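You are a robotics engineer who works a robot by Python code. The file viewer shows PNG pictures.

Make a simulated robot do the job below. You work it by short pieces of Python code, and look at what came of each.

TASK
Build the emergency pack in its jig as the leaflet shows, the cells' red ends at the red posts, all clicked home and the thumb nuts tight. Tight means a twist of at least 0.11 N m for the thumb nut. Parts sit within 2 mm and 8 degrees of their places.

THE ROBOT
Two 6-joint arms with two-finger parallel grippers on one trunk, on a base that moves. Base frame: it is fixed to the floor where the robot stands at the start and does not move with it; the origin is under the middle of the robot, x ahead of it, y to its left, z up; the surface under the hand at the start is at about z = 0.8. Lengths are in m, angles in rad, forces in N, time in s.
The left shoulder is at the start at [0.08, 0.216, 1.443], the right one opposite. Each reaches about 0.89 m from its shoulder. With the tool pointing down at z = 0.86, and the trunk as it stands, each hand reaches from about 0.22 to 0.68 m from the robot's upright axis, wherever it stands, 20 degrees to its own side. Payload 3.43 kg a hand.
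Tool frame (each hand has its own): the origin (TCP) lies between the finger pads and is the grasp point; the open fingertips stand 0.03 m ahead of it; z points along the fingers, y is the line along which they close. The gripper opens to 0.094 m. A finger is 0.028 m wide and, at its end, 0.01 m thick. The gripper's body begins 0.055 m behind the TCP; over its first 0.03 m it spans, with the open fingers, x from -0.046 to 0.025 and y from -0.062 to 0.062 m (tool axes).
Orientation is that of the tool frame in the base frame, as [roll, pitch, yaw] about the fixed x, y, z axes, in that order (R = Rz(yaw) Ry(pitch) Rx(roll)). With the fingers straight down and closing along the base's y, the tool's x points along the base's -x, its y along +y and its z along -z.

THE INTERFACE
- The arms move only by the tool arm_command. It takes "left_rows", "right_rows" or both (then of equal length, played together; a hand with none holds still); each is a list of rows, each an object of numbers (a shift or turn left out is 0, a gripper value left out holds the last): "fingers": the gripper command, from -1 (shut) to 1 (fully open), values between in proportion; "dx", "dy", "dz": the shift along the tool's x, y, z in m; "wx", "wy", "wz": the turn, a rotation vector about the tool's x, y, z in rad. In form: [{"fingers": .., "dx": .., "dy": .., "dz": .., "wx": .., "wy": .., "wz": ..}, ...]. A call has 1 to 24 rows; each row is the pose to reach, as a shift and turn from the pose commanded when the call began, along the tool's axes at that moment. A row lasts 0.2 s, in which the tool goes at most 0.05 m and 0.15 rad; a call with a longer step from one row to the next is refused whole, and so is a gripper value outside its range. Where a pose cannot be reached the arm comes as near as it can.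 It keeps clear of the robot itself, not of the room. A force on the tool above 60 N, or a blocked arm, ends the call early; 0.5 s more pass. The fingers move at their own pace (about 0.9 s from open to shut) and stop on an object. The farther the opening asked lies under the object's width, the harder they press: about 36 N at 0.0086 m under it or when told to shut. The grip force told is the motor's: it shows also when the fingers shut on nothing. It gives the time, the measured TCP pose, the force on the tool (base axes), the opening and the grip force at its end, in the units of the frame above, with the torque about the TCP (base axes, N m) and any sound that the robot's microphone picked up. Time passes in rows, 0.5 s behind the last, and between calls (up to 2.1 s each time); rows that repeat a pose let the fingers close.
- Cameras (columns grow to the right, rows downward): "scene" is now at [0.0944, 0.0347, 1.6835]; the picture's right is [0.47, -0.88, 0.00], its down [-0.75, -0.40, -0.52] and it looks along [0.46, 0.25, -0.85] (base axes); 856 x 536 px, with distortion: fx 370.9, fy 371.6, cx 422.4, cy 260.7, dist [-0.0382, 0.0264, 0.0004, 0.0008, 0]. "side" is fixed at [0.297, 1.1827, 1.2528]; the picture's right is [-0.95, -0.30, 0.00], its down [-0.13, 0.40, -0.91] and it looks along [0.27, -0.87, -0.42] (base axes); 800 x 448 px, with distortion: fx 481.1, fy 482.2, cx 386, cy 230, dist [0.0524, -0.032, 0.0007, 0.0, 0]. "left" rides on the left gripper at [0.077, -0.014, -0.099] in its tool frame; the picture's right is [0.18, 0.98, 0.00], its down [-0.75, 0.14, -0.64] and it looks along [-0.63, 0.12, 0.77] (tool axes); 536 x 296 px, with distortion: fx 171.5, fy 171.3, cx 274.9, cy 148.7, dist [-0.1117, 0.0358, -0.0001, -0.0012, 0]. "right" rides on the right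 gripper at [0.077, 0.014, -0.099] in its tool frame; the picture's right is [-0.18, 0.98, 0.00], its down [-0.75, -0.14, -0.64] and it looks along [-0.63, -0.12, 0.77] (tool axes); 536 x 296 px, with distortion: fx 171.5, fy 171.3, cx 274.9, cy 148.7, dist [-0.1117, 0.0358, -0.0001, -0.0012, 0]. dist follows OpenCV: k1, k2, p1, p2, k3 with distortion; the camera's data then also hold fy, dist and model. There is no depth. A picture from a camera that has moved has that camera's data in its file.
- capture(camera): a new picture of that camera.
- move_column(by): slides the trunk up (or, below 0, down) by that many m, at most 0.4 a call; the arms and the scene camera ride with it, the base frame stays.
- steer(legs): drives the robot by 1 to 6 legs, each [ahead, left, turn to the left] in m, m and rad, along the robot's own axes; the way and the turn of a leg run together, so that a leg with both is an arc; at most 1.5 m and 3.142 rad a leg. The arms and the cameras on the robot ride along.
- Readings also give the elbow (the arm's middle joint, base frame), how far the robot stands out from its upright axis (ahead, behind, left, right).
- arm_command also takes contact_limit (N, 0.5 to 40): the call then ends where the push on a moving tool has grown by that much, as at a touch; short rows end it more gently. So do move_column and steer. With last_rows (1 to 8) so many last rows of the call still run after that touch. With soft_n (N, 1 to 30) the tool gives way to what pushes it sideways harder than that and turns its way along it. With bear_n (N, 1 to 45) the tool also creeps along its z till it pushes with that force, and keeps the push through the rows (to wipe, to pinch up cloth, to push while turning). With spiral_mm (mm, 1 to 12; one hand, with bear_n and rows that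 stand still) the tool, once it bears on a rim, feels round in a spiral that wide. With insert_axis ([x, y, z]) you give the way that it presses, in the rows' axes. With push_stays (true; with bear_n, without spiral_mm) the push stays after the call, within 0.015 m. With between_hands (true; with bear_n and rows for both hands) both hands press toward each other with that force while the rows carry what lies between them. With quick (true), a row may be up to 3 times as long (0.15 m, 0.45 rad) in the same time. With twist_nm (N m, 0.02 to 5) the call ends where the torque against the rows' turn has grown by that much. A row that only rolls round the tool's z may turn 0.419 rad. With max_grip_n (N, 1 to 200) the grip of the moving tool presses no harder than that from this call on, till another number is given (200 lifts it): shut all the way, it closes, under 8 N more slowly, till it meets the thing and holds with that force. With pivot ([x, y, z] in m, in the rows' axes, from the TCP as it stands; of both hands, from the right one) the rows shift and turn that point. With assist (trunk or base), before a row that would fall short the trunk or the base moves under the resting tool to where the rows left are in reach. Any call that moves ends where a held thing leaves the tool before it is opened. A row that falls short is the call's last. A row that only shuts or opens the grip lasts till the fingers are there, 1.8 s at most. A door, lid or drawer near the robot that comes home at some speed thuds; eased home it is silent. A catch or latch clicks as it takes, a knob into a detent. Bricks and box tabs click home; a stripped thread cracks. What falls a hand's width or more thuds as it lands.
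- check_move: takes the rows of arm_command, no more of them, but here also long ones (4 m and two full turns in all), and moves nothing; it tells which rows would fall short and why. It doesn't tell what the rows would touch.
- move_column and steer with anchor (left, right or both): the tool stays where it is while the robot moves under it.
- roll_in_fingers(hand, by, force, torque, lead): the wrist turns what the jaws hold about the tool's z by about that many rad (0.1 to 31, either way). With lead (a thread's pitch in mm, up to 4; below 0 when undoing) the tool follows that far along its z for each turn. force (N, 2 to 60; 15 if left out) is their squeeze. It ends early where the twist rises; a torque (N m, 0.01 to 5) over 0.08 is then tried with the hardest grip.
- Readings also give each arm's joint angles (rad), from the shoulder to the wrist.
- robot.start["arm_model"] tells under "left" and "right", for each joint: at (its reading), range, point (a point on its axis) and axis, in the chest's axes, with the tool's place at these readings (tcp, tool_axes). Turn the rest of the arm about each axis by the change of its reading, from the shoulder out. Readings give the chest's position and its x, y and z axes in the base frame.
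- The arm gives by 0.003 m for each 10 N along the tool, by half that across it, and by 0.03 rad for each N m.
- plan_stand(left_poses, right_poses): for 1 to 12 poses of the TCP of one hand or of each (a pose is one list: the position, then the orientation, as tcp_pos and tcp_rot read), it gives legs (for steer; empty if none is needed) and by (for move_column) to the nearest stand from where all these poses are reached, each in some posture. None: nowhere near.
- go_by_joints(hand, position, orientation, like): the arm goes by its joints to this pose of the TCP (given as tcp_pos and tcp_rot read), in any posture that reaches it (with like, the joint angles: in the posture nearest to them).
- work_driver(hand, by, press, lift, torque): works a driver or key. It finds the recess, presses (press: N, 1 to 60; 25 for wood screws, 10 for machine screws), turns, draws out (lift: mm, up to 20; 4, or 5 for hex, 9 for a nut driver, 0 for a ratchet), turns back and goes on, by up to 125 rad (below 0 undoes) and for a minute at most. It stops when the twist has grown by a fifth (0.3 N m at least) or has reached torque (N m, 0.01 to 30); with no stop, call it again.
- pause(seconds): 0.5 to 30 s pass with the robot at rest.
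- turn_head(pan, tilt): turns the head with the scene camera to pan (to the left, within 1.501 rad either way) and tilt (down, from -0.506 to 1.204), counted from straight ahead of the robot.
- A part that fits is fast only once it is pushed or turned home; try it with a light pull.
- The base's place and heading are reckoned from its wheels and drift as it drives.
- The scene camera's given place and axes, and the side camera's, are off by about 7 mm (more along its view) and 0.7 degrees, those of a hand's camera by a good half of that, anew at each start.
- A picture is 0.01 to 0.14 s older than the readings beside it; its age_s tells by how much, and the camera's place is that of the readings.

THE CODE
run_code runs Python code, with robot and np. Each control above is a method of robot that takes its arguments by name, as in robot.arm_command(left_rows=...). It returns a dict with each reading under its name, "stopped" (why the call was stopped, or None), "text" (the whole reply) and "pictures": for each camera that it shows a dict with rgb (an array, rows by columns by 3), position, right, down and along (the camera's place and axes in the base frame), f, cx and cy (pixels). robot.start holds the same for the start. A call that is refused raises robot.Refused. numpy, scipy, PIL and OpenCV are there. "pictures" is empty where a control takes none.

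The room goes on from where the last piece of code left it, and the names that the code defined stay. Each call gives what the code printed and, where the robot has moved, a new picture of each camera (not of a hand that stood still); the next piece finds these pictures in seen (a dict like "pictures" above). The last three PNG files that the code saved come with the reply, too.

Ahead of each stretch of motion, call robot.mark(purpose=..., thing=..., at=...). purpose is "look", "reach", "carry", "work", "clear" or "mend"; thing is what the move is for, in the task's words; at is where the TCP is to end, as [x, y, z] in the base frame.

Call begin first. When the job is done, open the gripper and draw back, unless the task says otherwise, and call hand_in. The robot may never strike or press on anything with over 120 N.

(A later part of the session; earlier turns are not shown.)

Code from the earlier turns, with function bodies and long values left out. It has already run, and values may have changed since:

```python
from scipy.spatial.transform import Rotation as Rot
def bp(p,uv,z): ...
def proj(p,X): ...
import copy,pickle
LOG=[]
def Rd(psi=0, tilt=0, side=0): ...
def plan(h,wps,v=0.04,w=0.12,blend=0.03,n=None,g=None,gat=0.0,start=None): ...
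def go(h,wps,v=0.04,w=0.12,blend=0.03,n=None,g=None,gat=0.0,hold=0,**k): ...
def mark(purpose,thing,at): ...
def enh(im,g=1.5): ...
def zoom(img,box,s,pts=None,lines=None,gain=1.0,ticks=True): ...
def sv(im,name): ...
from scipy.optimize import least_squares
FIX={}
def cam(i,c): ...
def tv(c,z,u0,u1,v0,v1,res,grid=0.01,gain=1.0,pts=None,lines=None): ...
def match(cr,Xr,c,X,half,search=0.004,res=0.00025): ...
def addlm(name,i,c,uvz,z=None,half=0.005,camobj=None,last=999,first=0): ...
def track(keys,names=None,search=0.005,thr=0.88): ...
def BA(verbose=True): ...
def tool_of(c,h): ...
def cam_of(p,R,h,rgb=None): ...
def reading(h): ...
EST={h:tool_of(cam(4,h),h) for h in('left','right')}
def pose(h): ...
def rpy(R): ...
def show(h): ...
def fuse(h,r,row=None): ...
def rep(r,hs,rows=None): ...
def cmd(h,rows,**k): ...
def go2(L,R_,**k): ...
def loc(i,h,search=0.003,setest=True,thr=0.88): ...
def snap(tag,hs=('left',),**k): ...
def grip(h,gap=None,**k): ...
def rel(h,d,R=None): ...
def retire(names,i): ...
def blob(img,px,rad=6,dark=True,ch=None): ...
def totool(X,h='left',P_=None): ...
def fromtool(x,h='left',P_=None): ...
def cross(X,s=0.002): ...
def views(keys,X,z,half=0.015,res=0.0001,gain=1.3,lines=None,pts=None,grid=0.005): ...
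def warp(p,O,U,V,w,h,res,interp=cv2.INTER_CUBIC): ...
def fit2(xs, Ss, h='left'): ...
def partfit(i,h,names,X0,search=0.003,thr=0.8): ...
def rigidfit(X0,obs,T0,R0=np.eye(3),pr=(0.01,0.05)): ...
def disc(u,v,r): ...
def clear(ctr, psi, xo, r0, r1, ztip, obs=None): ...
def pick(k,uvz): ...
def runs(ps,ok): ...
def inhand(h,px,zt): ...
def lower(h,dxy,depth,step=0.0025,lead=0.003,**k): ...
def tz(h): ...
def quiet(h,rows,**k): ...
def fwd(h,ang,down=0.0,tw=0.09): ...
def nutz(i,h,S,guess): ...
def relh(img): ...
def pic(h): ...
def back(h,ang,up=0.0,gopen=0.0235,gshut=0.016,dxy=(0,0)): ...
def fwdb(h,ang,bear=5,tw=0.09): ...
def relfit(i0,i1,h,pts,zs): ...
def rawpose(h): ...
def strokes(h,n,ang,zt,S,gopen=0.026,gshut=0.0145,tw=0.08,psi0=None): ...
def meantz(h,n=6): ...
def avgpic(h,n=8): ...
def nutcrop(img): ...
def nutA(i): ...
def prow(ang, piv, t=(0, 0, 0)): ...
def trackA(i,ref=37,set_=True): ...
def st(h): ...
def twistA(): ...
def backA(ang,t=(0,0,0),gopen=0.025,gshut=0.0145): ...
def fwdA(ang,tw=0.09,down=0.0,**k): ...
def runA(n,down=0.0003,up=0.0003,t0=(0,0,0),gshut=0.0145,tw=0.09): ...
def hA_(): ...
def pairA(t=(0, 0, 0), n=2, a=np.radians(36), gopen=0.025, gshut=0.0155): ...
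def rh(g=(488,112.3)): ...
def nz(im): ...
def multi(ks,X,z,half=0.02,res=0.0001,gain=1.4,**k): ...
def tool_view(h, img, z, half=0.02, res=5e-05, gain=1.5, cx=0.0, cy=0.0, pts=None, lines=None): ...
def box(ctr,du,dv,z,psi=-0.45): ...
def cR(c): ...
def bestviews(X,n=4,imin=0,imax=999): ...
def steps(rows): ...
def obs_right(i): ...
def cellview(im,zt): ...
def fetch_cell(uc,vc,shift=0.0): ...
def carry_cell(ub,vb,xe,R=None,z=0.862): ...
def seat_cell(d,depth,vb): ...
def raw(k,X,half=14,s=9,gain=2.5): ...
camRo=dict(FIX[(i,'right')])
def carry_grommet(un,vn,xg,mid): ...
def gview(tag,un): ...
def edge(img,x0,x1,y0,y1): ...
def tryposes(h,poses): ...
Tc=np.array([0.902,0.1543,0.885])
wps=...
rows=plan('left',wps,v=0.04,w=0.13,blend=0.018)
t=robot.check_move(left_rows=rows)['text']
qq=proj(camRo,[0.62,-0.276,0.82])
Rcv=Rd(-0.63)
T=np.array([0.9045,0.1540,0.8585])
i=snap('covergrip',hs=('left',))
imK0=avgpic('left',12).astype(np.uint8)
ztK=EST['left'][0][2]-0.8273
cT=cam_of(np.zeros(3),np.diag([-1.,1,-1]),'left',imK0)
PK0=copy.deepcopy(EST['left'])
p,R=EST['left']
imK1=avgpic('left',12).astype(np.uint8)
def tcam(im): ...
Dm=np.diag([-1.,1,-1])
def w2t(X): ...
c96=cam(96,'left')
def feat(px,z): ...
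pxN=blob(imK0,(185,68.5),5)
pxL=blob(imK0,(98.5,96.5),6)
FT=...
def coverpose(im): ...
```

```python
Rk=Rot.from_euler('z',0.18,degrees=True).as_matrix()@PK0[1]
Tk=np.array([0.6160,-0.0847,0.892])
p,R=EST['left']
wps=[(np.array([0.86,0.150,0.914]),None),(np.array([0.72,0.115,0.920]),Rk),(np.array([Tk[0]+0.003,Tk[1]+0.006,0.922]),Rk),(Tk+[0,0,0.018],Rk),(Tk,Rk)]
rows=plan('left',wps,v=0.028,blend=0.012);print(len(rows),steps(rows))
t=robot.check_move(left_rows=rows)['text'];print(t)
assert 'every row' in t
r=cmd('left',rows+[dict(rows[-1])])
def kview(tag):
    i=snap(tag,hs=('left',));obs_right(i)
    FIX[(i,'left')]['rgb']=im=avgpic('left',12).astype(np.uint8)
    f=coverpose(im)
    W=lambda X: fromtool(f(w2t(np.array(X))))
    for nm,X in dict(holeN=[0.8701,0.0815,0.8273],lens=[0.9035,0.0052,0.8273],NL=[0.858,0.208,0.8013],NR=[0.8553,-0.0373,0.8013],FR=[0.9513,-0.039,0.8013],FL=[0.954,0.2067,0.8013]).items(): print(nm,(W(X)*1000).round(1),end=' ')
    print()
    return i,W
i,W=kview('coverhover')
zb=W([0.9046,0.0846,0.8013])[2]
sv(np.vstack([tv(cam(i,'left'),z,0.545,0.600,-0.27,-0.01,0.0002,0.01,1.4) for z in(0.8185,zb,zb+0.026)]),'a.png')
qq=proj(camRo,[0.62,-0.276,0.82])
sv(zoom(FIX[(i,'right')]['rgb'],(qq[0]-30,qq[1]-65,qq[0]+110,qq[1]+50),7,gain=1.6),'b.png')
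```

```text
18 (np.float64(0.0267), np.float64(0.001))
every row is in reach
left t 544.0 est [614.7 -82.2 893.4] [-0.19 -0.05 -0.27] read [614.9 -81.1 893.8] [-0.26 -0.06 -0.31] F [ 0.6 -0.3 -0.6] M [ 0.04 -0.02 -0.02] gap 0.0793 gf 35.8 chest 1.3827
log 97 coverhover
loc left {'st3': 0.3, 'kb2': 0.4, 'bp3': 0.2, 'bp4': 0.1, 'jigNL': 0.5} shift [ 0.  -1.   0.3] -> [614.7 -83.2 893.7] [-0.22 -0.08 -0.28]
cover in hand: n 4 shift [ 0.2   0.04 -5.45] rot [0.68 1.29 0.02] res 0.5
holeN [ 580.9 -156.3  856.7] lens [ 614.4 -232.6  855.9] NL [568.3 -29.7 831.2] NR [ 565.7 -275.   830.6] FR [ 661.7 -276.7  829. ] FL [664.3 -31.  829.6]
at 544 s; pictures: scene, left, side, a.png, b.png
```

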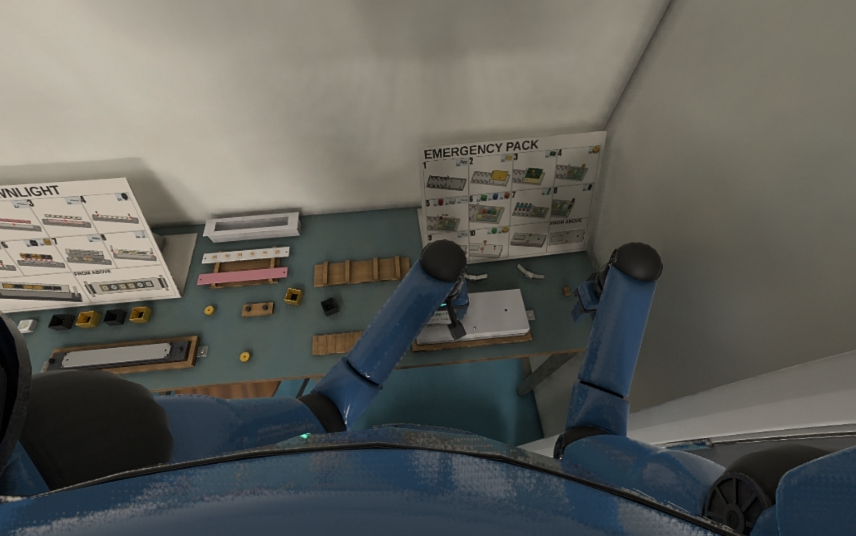

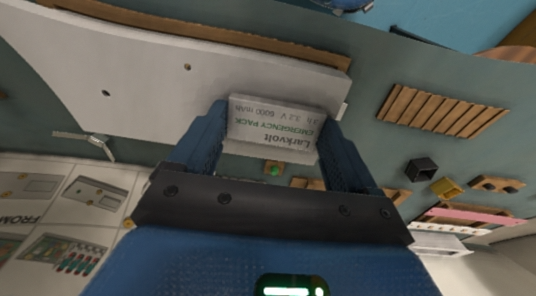

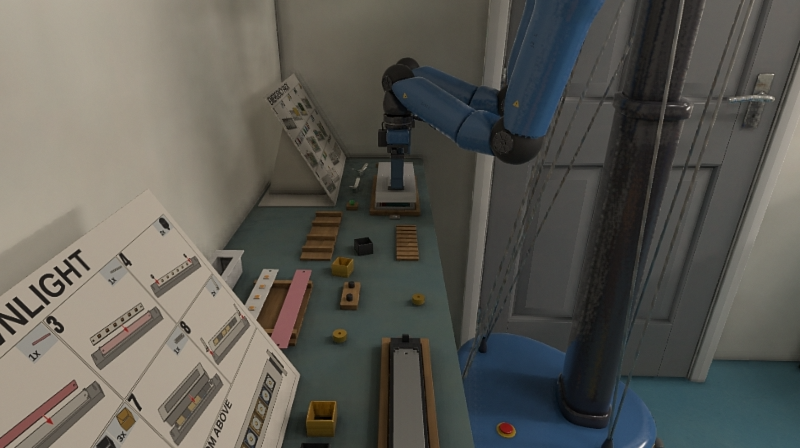

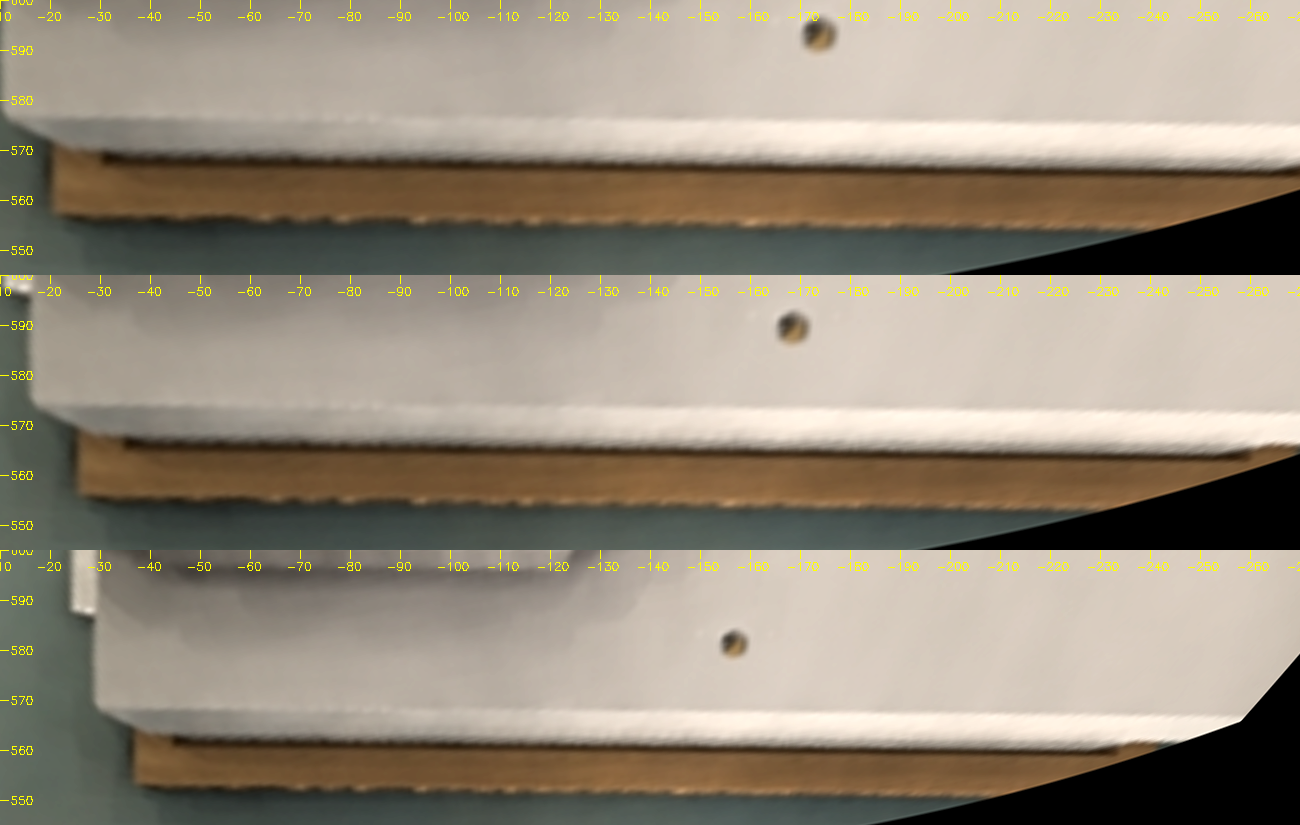

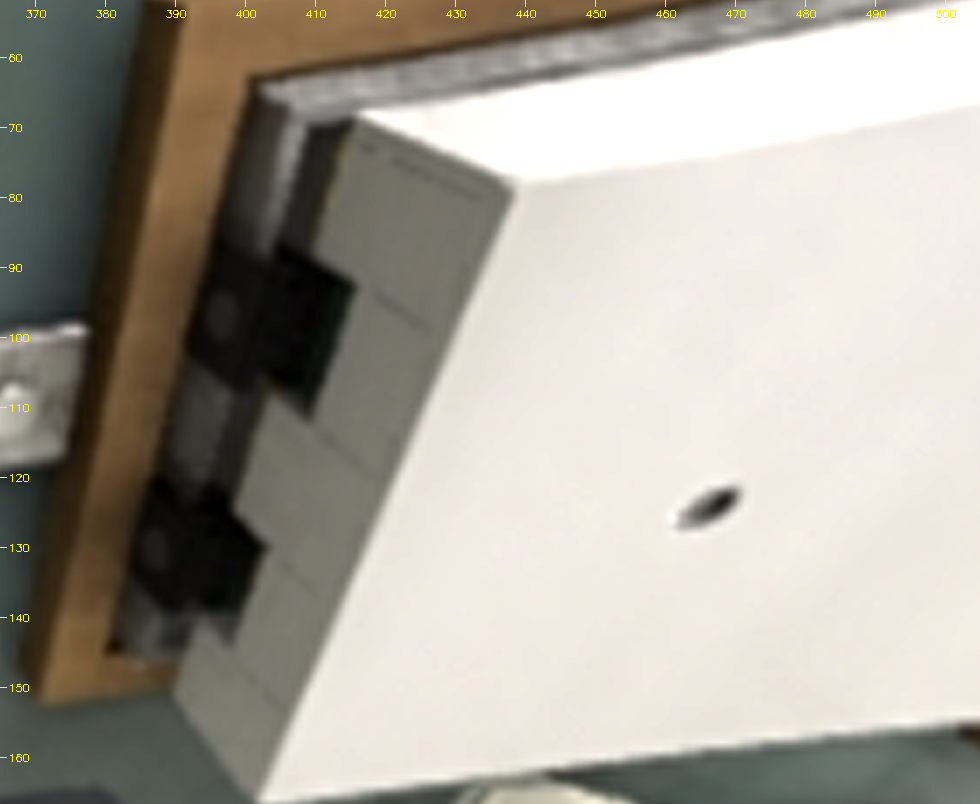

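```python
def coverpose(im,d0=np.zeros(6)):
    c0=tcam(imK0);c1=tcam(im);piv=np.array([0,0,-0.026])
    T=lambda d,X: Rot.from_rotvec(d[3:]).apply(np.array(X)-piv)+piv+d[:3]
    for it in range(2):
        ob=[blob(im,proj(c1,T(d0,FT[0])),5),blob(im,proj(c1,T(d0,FT[1])),7)];Xs=FT[:2];w=[0.3,1]
        for X in FT[2:]:
            q,s=match(c0,X,c1,T(d0,X),0.006,0.003)
            if q is not None and s>0.7: ob.append(q);Xs=Xs+[X];w.append(1)
        Xs=np.array(Xs);ob=np.array(ob);w=np.array(w)[:,None]
        s=least_squares(lambda d:np.r_[((proj(c1,T(d,Xs))-ob)*w).ravel()/0.12,d[:3]/[0.003,0.0003,0.01],d[3:]/[0.05,0.05,0.01]],d0,x_scale=1e-3);d0=s.x
    print('cover in hand: n',len(ob),'shift',(s.x[:3]*1000).round(2),'rot',np.degrees(s.x[3:]).round(2),'res',np.abs(proj(c1,T(s.x,Xs))-ob).max(1).round(2))
    global DK;DK=s.x
    return lambda X: Dm@T(s.x,np.array(X))
DK=np.array([0,0,-0.0054,0.01,0.02,0])
f=coverpose(FIX[(97,'left')]['rgb'],DK)
W=lambda X: fromtool(f(w2t(np.array(X))))
KP=dict(holeN=[0.8701,0.0815,0.8273],lens=[0.9035,0.0052,0.8273],NL=[0.858,0.208,0.8013],NR=[0.8553,-0.0373,0.8013],FR=[0.9513,-0.039,0.8013],FL=[0.954,0.2067,0.8013],NRt=[0.8553,-0.0373,0.8273],FRt=[0.9513,-0.039,0.8273])
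for nm,X in KP.items(): print(nm,(W(X)*1000).round(1))
cr=cam(97,'right')
for nm,px in dict(NR=(416,68),NRt=(438.8,78),FRt=(401.8,166),FR=(389.5,150.5),lens=(466.3,124.5)).items():
    X=W(KP[nm]);print(nm,'right cam',(bp(cr,px,X[2])*1000).round(1),'pred px',proj(cr,X).round(1))
print('tray corner',(bp(cr,(406,66),0.8185)*1000).round(1))
im=enh(warp(cr,[0.555,-0.2772,0.862],[1,0,0],[0,0,-1],0.12,0.056,0.0001),1.5)
sv(im,'a.png')
a=LOG[96]['pics']['scene']['rgb'];b=LOG[97]['pics']['scene']['rgb']
sv(np.hstack([zoom(a,(400,120,620,290),2.8),zoom(b,(400,120,620,290),2.8)]),'b.png')
a=LOG[96]['pics']['side']['rgb'];b=LOG[97]['pics']['side']['rgb']
sv(np.hstack([zoom(a,(240,60,370,220),4.5),zoom(b,(240,60,370,220),4.5)]),'c.png')
```

```text
cover in hand: n 8 shift [-0.03  0.02 -5.19] rot [0.8  1.07 0.04] res [0.75 0.1  0.07 0.09 0.13 0.09 0.13 0.02]
holeN [ 580.7 -156.3  856.7]
lens [ 614.2 -232.6  855.9]
NL [568.2 -29.7 831.4]
NR [ 565.7 -275.   830.3]
FR [ 661.7 -276.6  829. ]
FL [664.1 -30.9 830.1]
NRt [ 566.  -275.1  856.3]
FRt [ 662.  -276.7  855. ]
NR right cam [ 566.4 -276.3  830.3] pred px [417.8  66.8]
NRt right cam [ 566.7 -276.8  856.3] pred px [441.6  76.7]
FRt right cam [ 660.3 -276.8  855. ] pred px [401.4 167.1]
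FR right cam [ 660.6 -277.2  829. ] pred px [389.8 151.1]
lens right cam [ 614.7 -233.4  855.9] pred px [467.7 123.8]
tray corner [ 567.6 -277.2  818.5]
at 544 s; pictures: a.png, b.png, c.png
```

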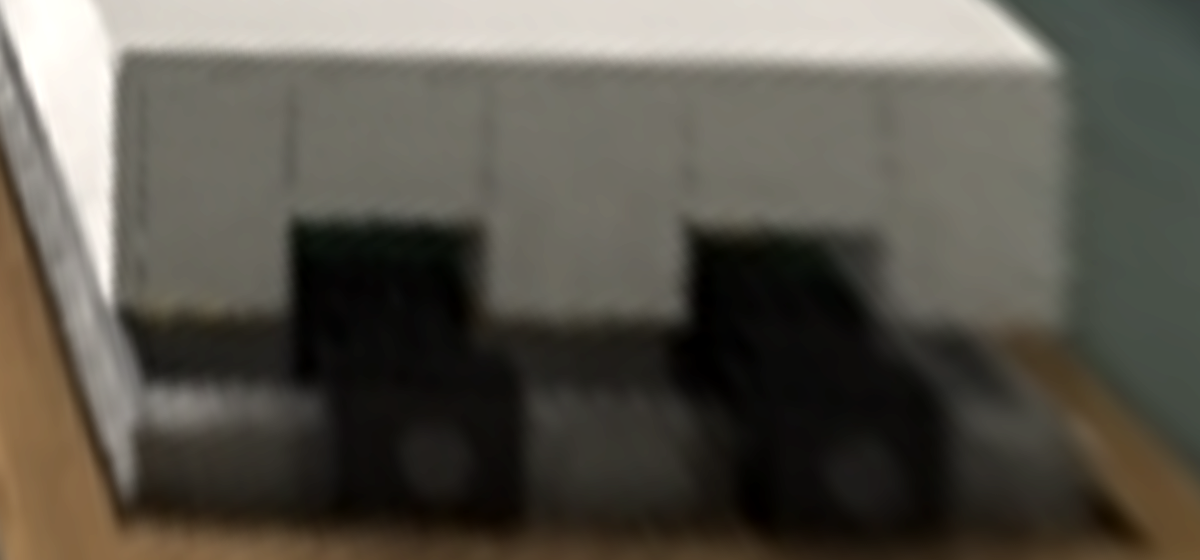

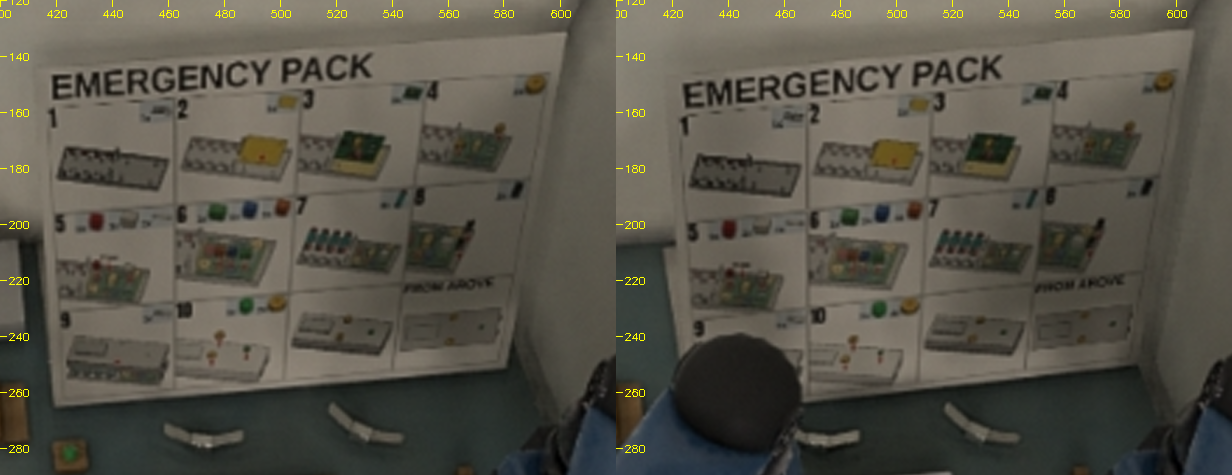

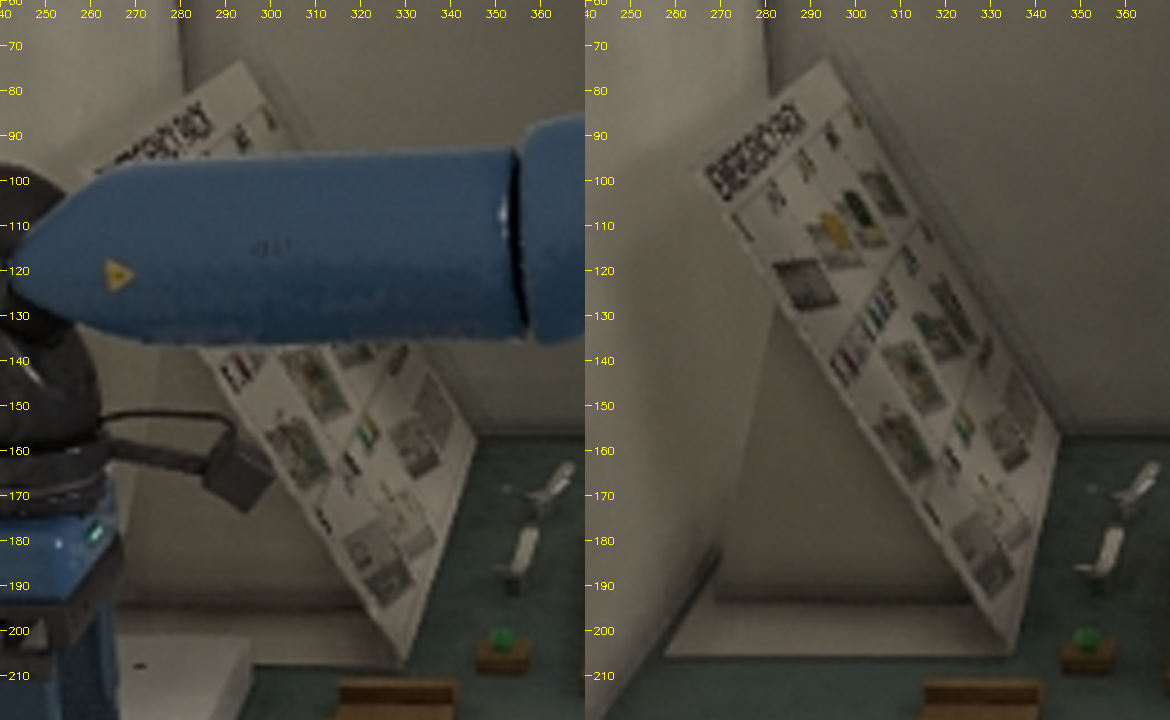

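```python
ks=[(72,'left'),(73,'left'),(67,'left'),(68,'left'),(44,'left')]
r1=views(ks,[0.583,-0.158],0.842,half=0.01,res=0.00008,gain=1.1)
ks2=[(54,'left'),(55,'left'),(57,'left'),(61,'left'),(65,'right')]
r2=views(ks2,[0.651,-0.158],0.842,half=0.01,res=0.00008,gain=1.1)
r3=np.hstack([views([(72,'left'),(78,'left')],[0.570,-0.032],0.8185,half=0.01,res=0.00008,gain=1.4),views([(72,'left'),(93,'left'),(50,'right')],[0.568,-0.276],0.8185,half=0.01,res=0.00008,gain=1.4)])
sv(np.vstack([r1,r2,r3]),'a.png')
sv(np.vstack([np.hstack([views([k],X,0.812,half=0.012,res=0.00008,gain=1.4) for k in[(97,'left'),(72,'left'),(78,'left')]]) for X in([0.562,-0.025],[0.560,-0.2])]),'b.png')
```

```text
at 544 s; pictures: a.png, b.png
```

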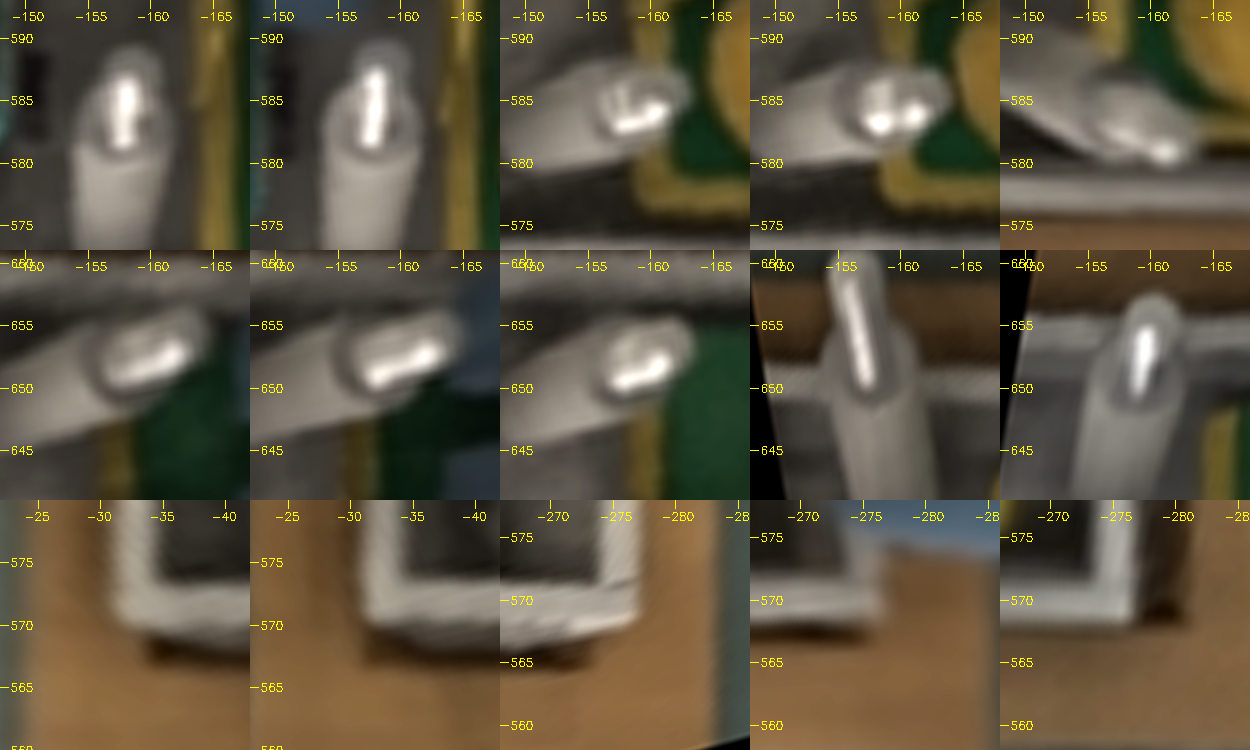

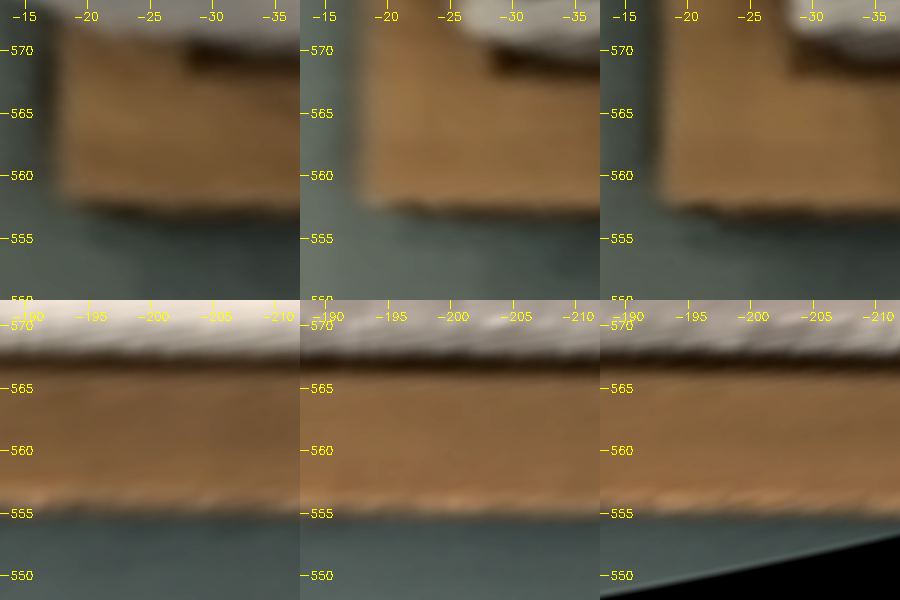

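```python
def kview(tag):
    i=snap(tag,hs=('left',));obs_right(i)
    FIX[(i,'left')]['rgb']=im=avgpic('left',12).astype(np.uint8)
    f=coverpose(im,DK)
    W=lambda X: fromtool(f(w2t(np.array(X))))
    for nm in ['holeN','NL','NR','FR','FL']: print(nm,(W(KP[nm])*1000).round(1),end=' ')
    print()
    zt=W(KP['holeN'])[2]
    sv(np.vstack([tv(cam(i,'left'),z,0.550,0.595,-0.27,-0.01,0.0002,0.01,1.4) for z in(0.812,zt)]),'a.png')
    qq=proj(camRo,[0.62,-0.276,0.82])
    sv(zoom(FIX[(i,'right')]['rgb'],(qq[0]-30,qq[1]-65,qq[0]+110,qq[1]+50),6,gain=1.6),'b.png')
    return i,W
p,R=EST['left']
R2=Rot.from_euler('z',0.15,degrees=True).as_matrix()@R
r=go('left',[(p+[0.0021,-0.0015,-0.0006],R2)],n=3)
i,W=kview('coveralign')
```

```text
left t 544.9 est [616.7 -84.8 892.8] [-0.17 -0.06 -0.19] read [616.6 -84.7 891.7] [-0.15  0.   -0.25] F [-0.6  0.6 -1.2] M [ 0.1  -0.03 -0.02] gap 0.0793 gf 35.7 chest 1.3827
log 98 coveralign
loc left {'st3': 0.2, 'bp3': 0.1, 'bp4': 0.1, 'jigNL': 0.1} shift [-0.3  0.1 -0.9] -> [616.4 -84.7 891.9] [-0.11 -0.01 -0.21]
cover in hand: n 8 shift [-0.06 -0.01 -5.14] rot [0.84 1.16 0.1 ] res [0.51 0.09 0.07 0.12 0.12 0.04 0.14 0.02]
holeN [ 582.5 -157.8  854.8] NL [569.6 -31.2 829.9] NR [ 567.7 -276.5  828.2] FR [ 663.7 -277.9  826.6] FL [665.6 -32.2 828.4]
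at 545 s; pictures: scene, side, a.png, b.png
```

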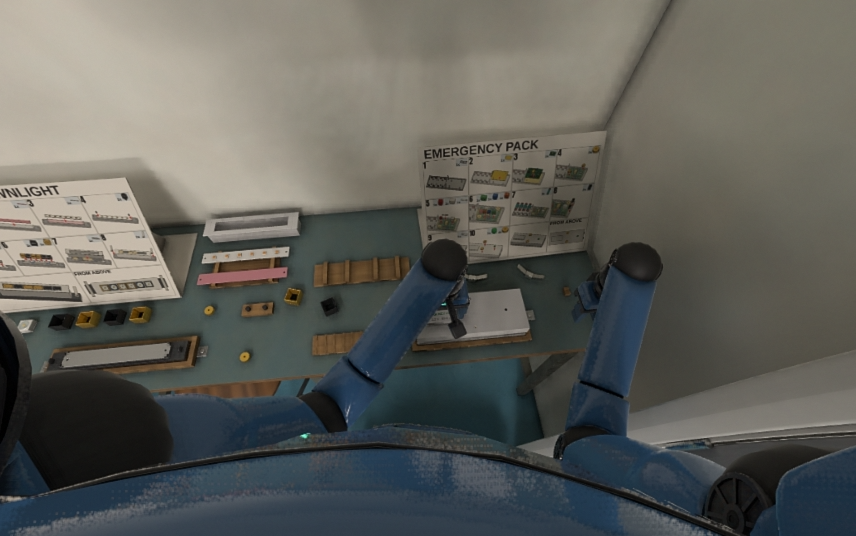

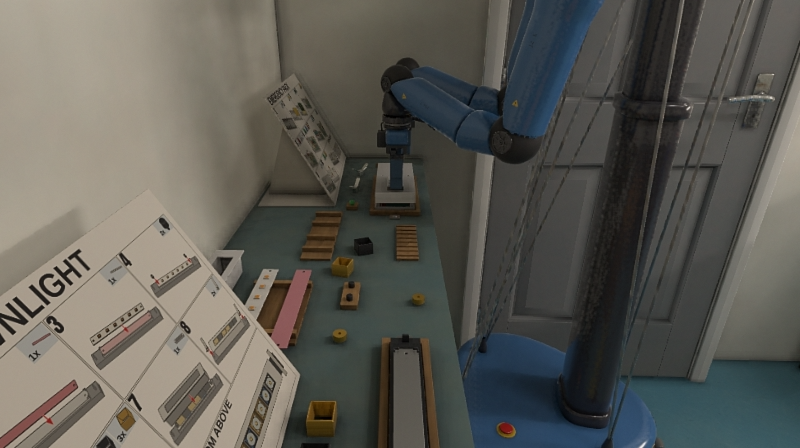

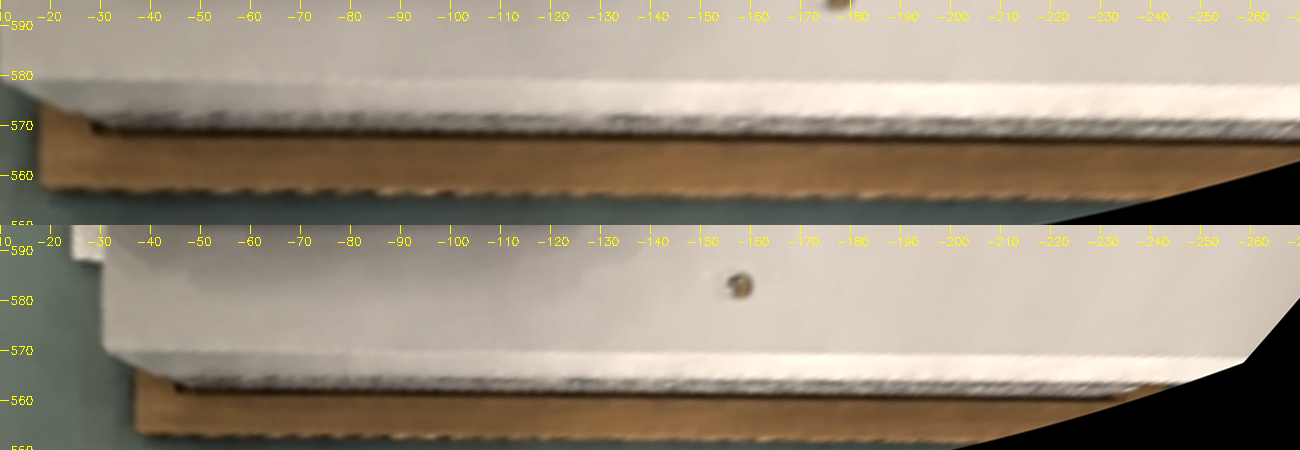

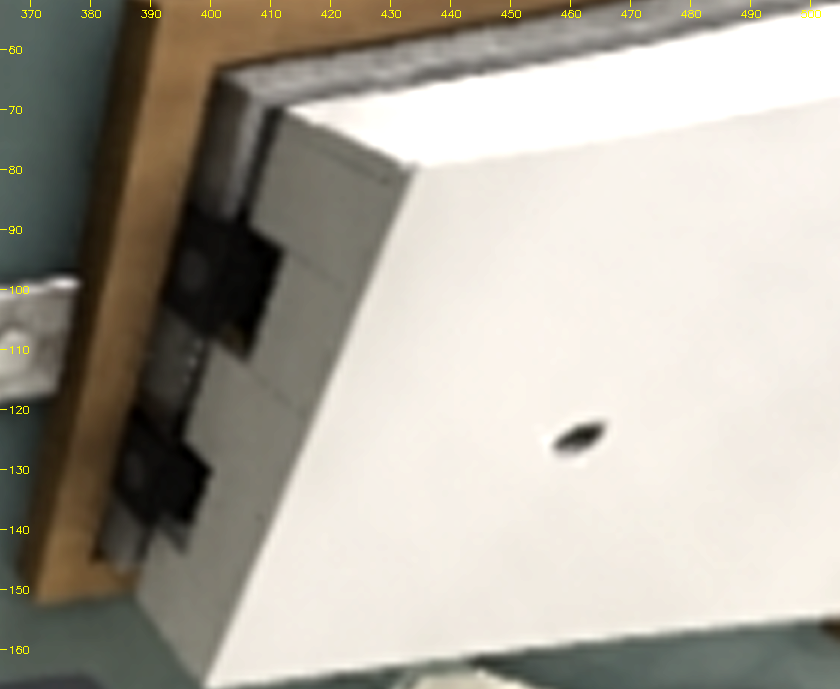

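```python
r=lower('left',(0.0004,0.0),0.0145,step=0.0018,lead=0.002,contact_limit=4)
i,W=kview('coverdown')
```

```text
>> stopped in row 9 (left hand): the force on the tool changed by as much as was asked; the commanded pose now lies on the row's line, as far along as the tool got ["stopped in row 9 (left hand): the force on the tool changed by as much as was asked; the commanded pose now lies on the row's line, as far along as the tool got"]
left t 547.1 est [617.7 -84.8 883.4] [-0.48  0.09 -0.35] read [617.6 -84.4 882.7] [-0.49  0.11 -0.37] F [-0.5 -0.9 -1.3] M [-0.15  0.   -0.06] gap 0.0793 gf 36.1 chest 1.3827
log 99 coverdown
loc left {'st3': 0.1, 'bp3': 0.2, 'bp4': 0.2, 'jigNL': 0.1, 'boltL': 0.2} shift [ 0.3 -0.  -0.5] -> [618.  -84.8 882.9] [-0.46  0.09 -0.32]
cover in hand: n 8 shift [ 0.21  0.06 -5.5 ] rot [0.69 0.6  0.02] res [2.51 0.17 0.1  0.05 0.09 0.14 0.13 0.04]
holeN [ 584.1 -158.   845.8] NL [571.8 -31.6 819.7] NR [ 569.1 -276.9  820.1] FR [ 665.1 -278.6  819.3] FL [667.8 -32.9 818.9]
at 547 s; pictures: scene, left, side, a.png, b.png
```

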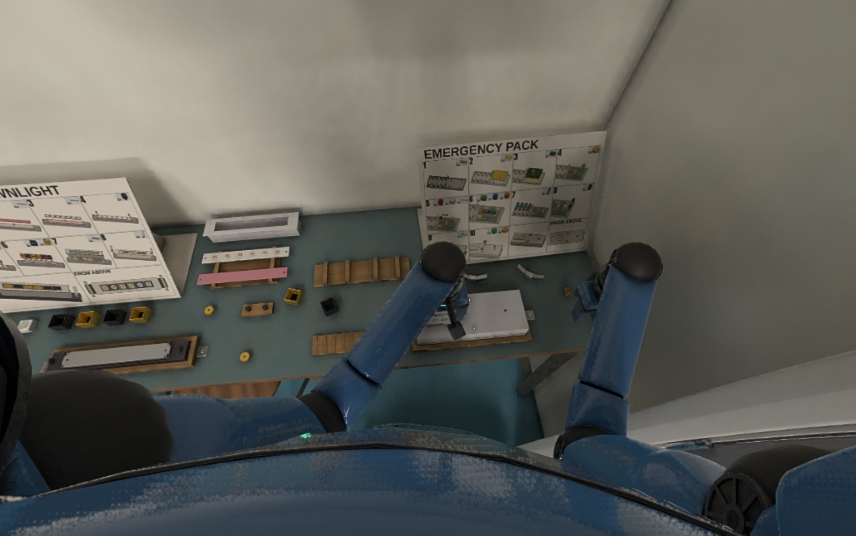

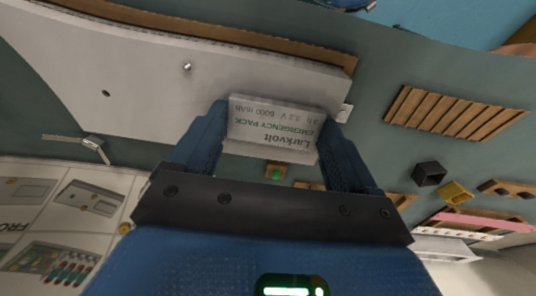

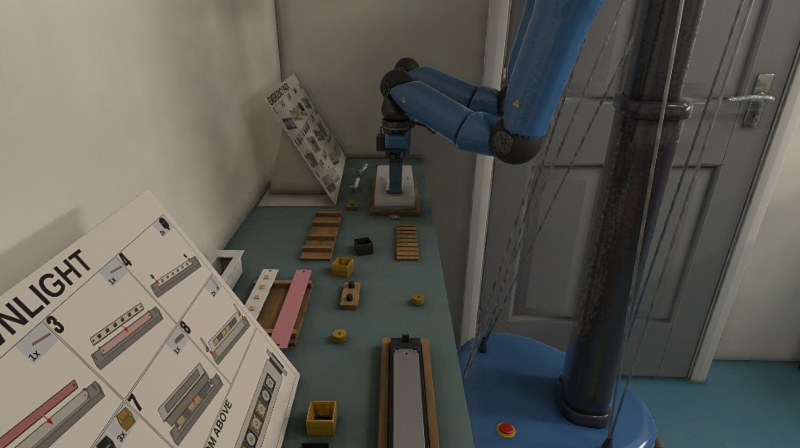

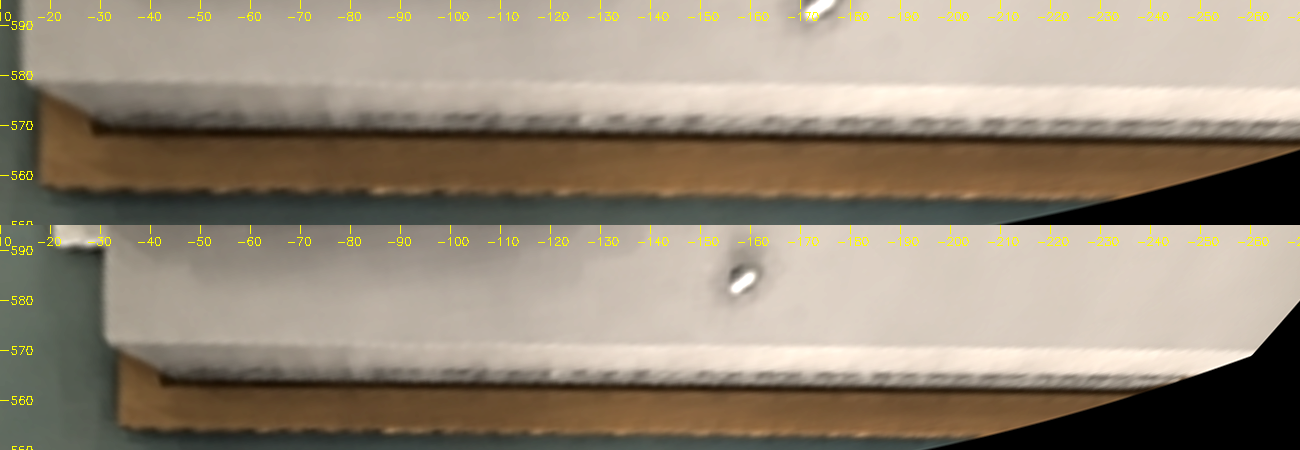

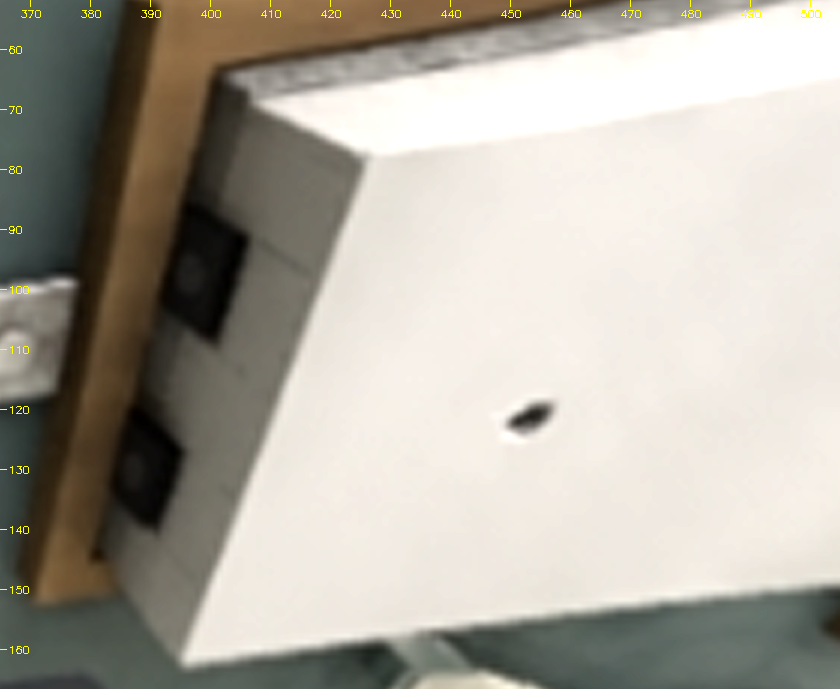

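```python
mark('work','cover',EST['left'][0]+[-0.001,0,-0.001])
rows=[dict(dx=0.0009,dz=0.0005),dict(dx=0.0009,dz=0.002),dict(dx=0.0009,dz=0.0035),dict(dx=0.0009,dz=0.005),dict(dx=0.0009,dz=0.0065),dict(dx=0.0009,dz=0.008)]
r=cmd('left',rows,contact_limit=11)
i,W=kview('coverpress')
```

```text
>> stopped in row 6 (left hand): the force on the tool changed by as much as was asked; the commanded pose now lies on the row's line, as far along as the tool got ["stopped in row 6 (left hand): the force on the tool changed by as much as was asked; the commanded pose now lies on the row's line, as far along as the tool got"]
left t 548.8 est [617.6 -84.5 882.5] [-0.62 -0.4  -0.28] read [618.  -84.  882.3] [-0.72 -0.46 -0.31] F [0.9 0.3 0.9] M [-0.34 -0.15 -0.03] gap 0.0793 gf 35.8 chest 1.3826
log 100 coverpress
loc left {'st3': 0.0, 'bp3': 0.3, 'bp4': 0.2, 'jigNL': 0.2, 'boltL': 0.3} shift [-0.4 -0.5 -0.5] -> [617.2 -85.  882. ] [-0.62 -0.37 -0.26]
cover in hand: n 8 shift [-0.01  0.01 -5.19] rot [0.81 1.06 0.1 ] res [1.   0.1  0.08 0.1  0.1  0.07 0.11 0.01]
holeN [ 583.5 -158.4  845.3] NL [570.9 -32.  819.1] NR [ 568.7 -277.3  819.6] FR [ 664.7 -278.8  818.8] FL [666.9 -33.1 818.3]
at 549 s; pictures: scene, side, a.png, b.png
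```

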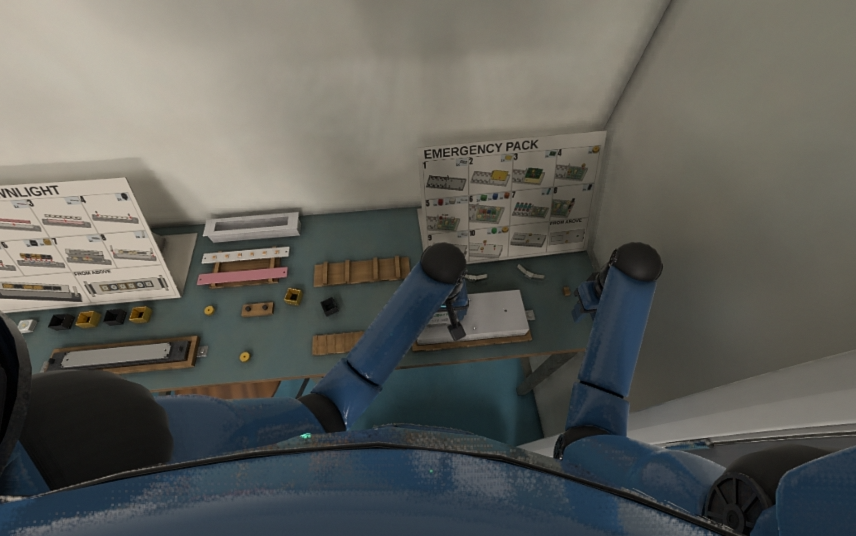

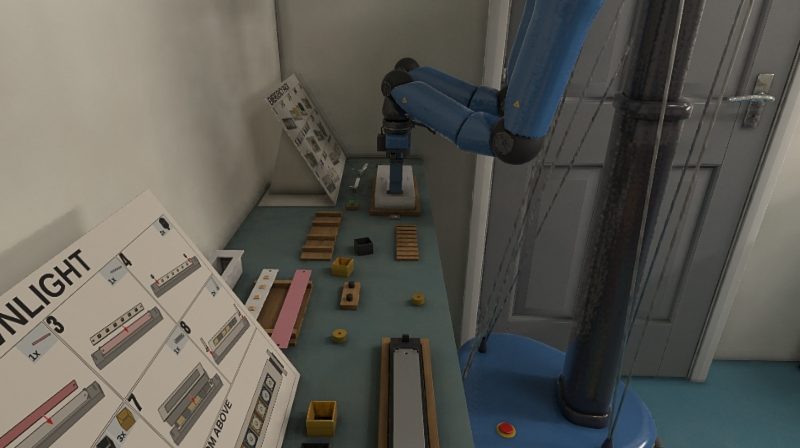

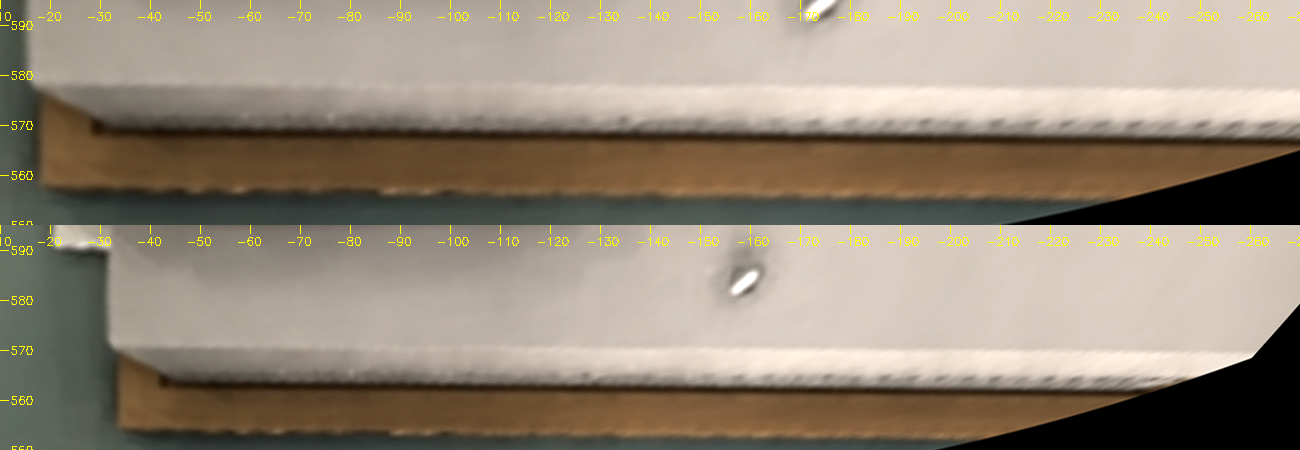

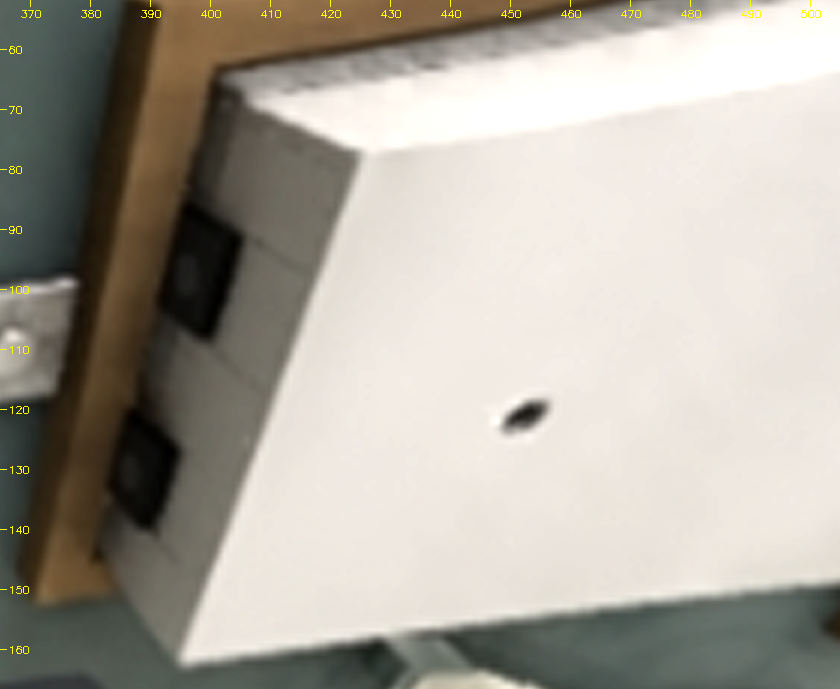

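```python
Lx=[0.7206,-0.0656,0.818]
kl=bestviews(Lx,5,imin=1)
kl=kl[:4]+[(100,'left')]
sd=avgpic('side',12).astype(np.uint8)
sv(np.vstack([np.hstack([raw(k,Lx,half=16,s=8,gain=1.6) for k in kl]),views(kl,Lx,0.820,half=0.02,res=0.00016,gain=1.6)]),'a.png')
sv(zoom(sd,(338,192,368,216),20,gain=1.6),'b.png')
kn=bestviews([0.584,0.355,0.815],3,imin=40);kn2=bestviews([0.704,0.454,0.815],2,imin=40)
sv(np.hstack([views(kn,[0.584,0.355],0.814,half=0.02,res=0.00016,gain=1.2),views(kn2,[0.704,0.454],0.814,half=0.02,res=0.00016,gain=1.2)]),'c.png')
```

```text
[((12, 'left'), array([701.,  15., 954.])), ((49, 'right'), array([617.,  74., 941.])), ((48, 'right'), array([617.,  74., 972.])), ((1, 'right'), array([ 729.,  -16., 1118.])), ((4, 'right'), array([ 591., -237., 1009.]))]
[((60, 'left'), array([663., 337., 939.])), ((43, 'left'), array([585., 431., 938.])), ((53, 'left'), array([513., 432., 928.]))]
[((43, 'left'), array([585., 431., 938.])), ((71, 'left'), array([518.,  54., 941.]))]
at 549 s; pictures: a.png, b.png, c.png
```

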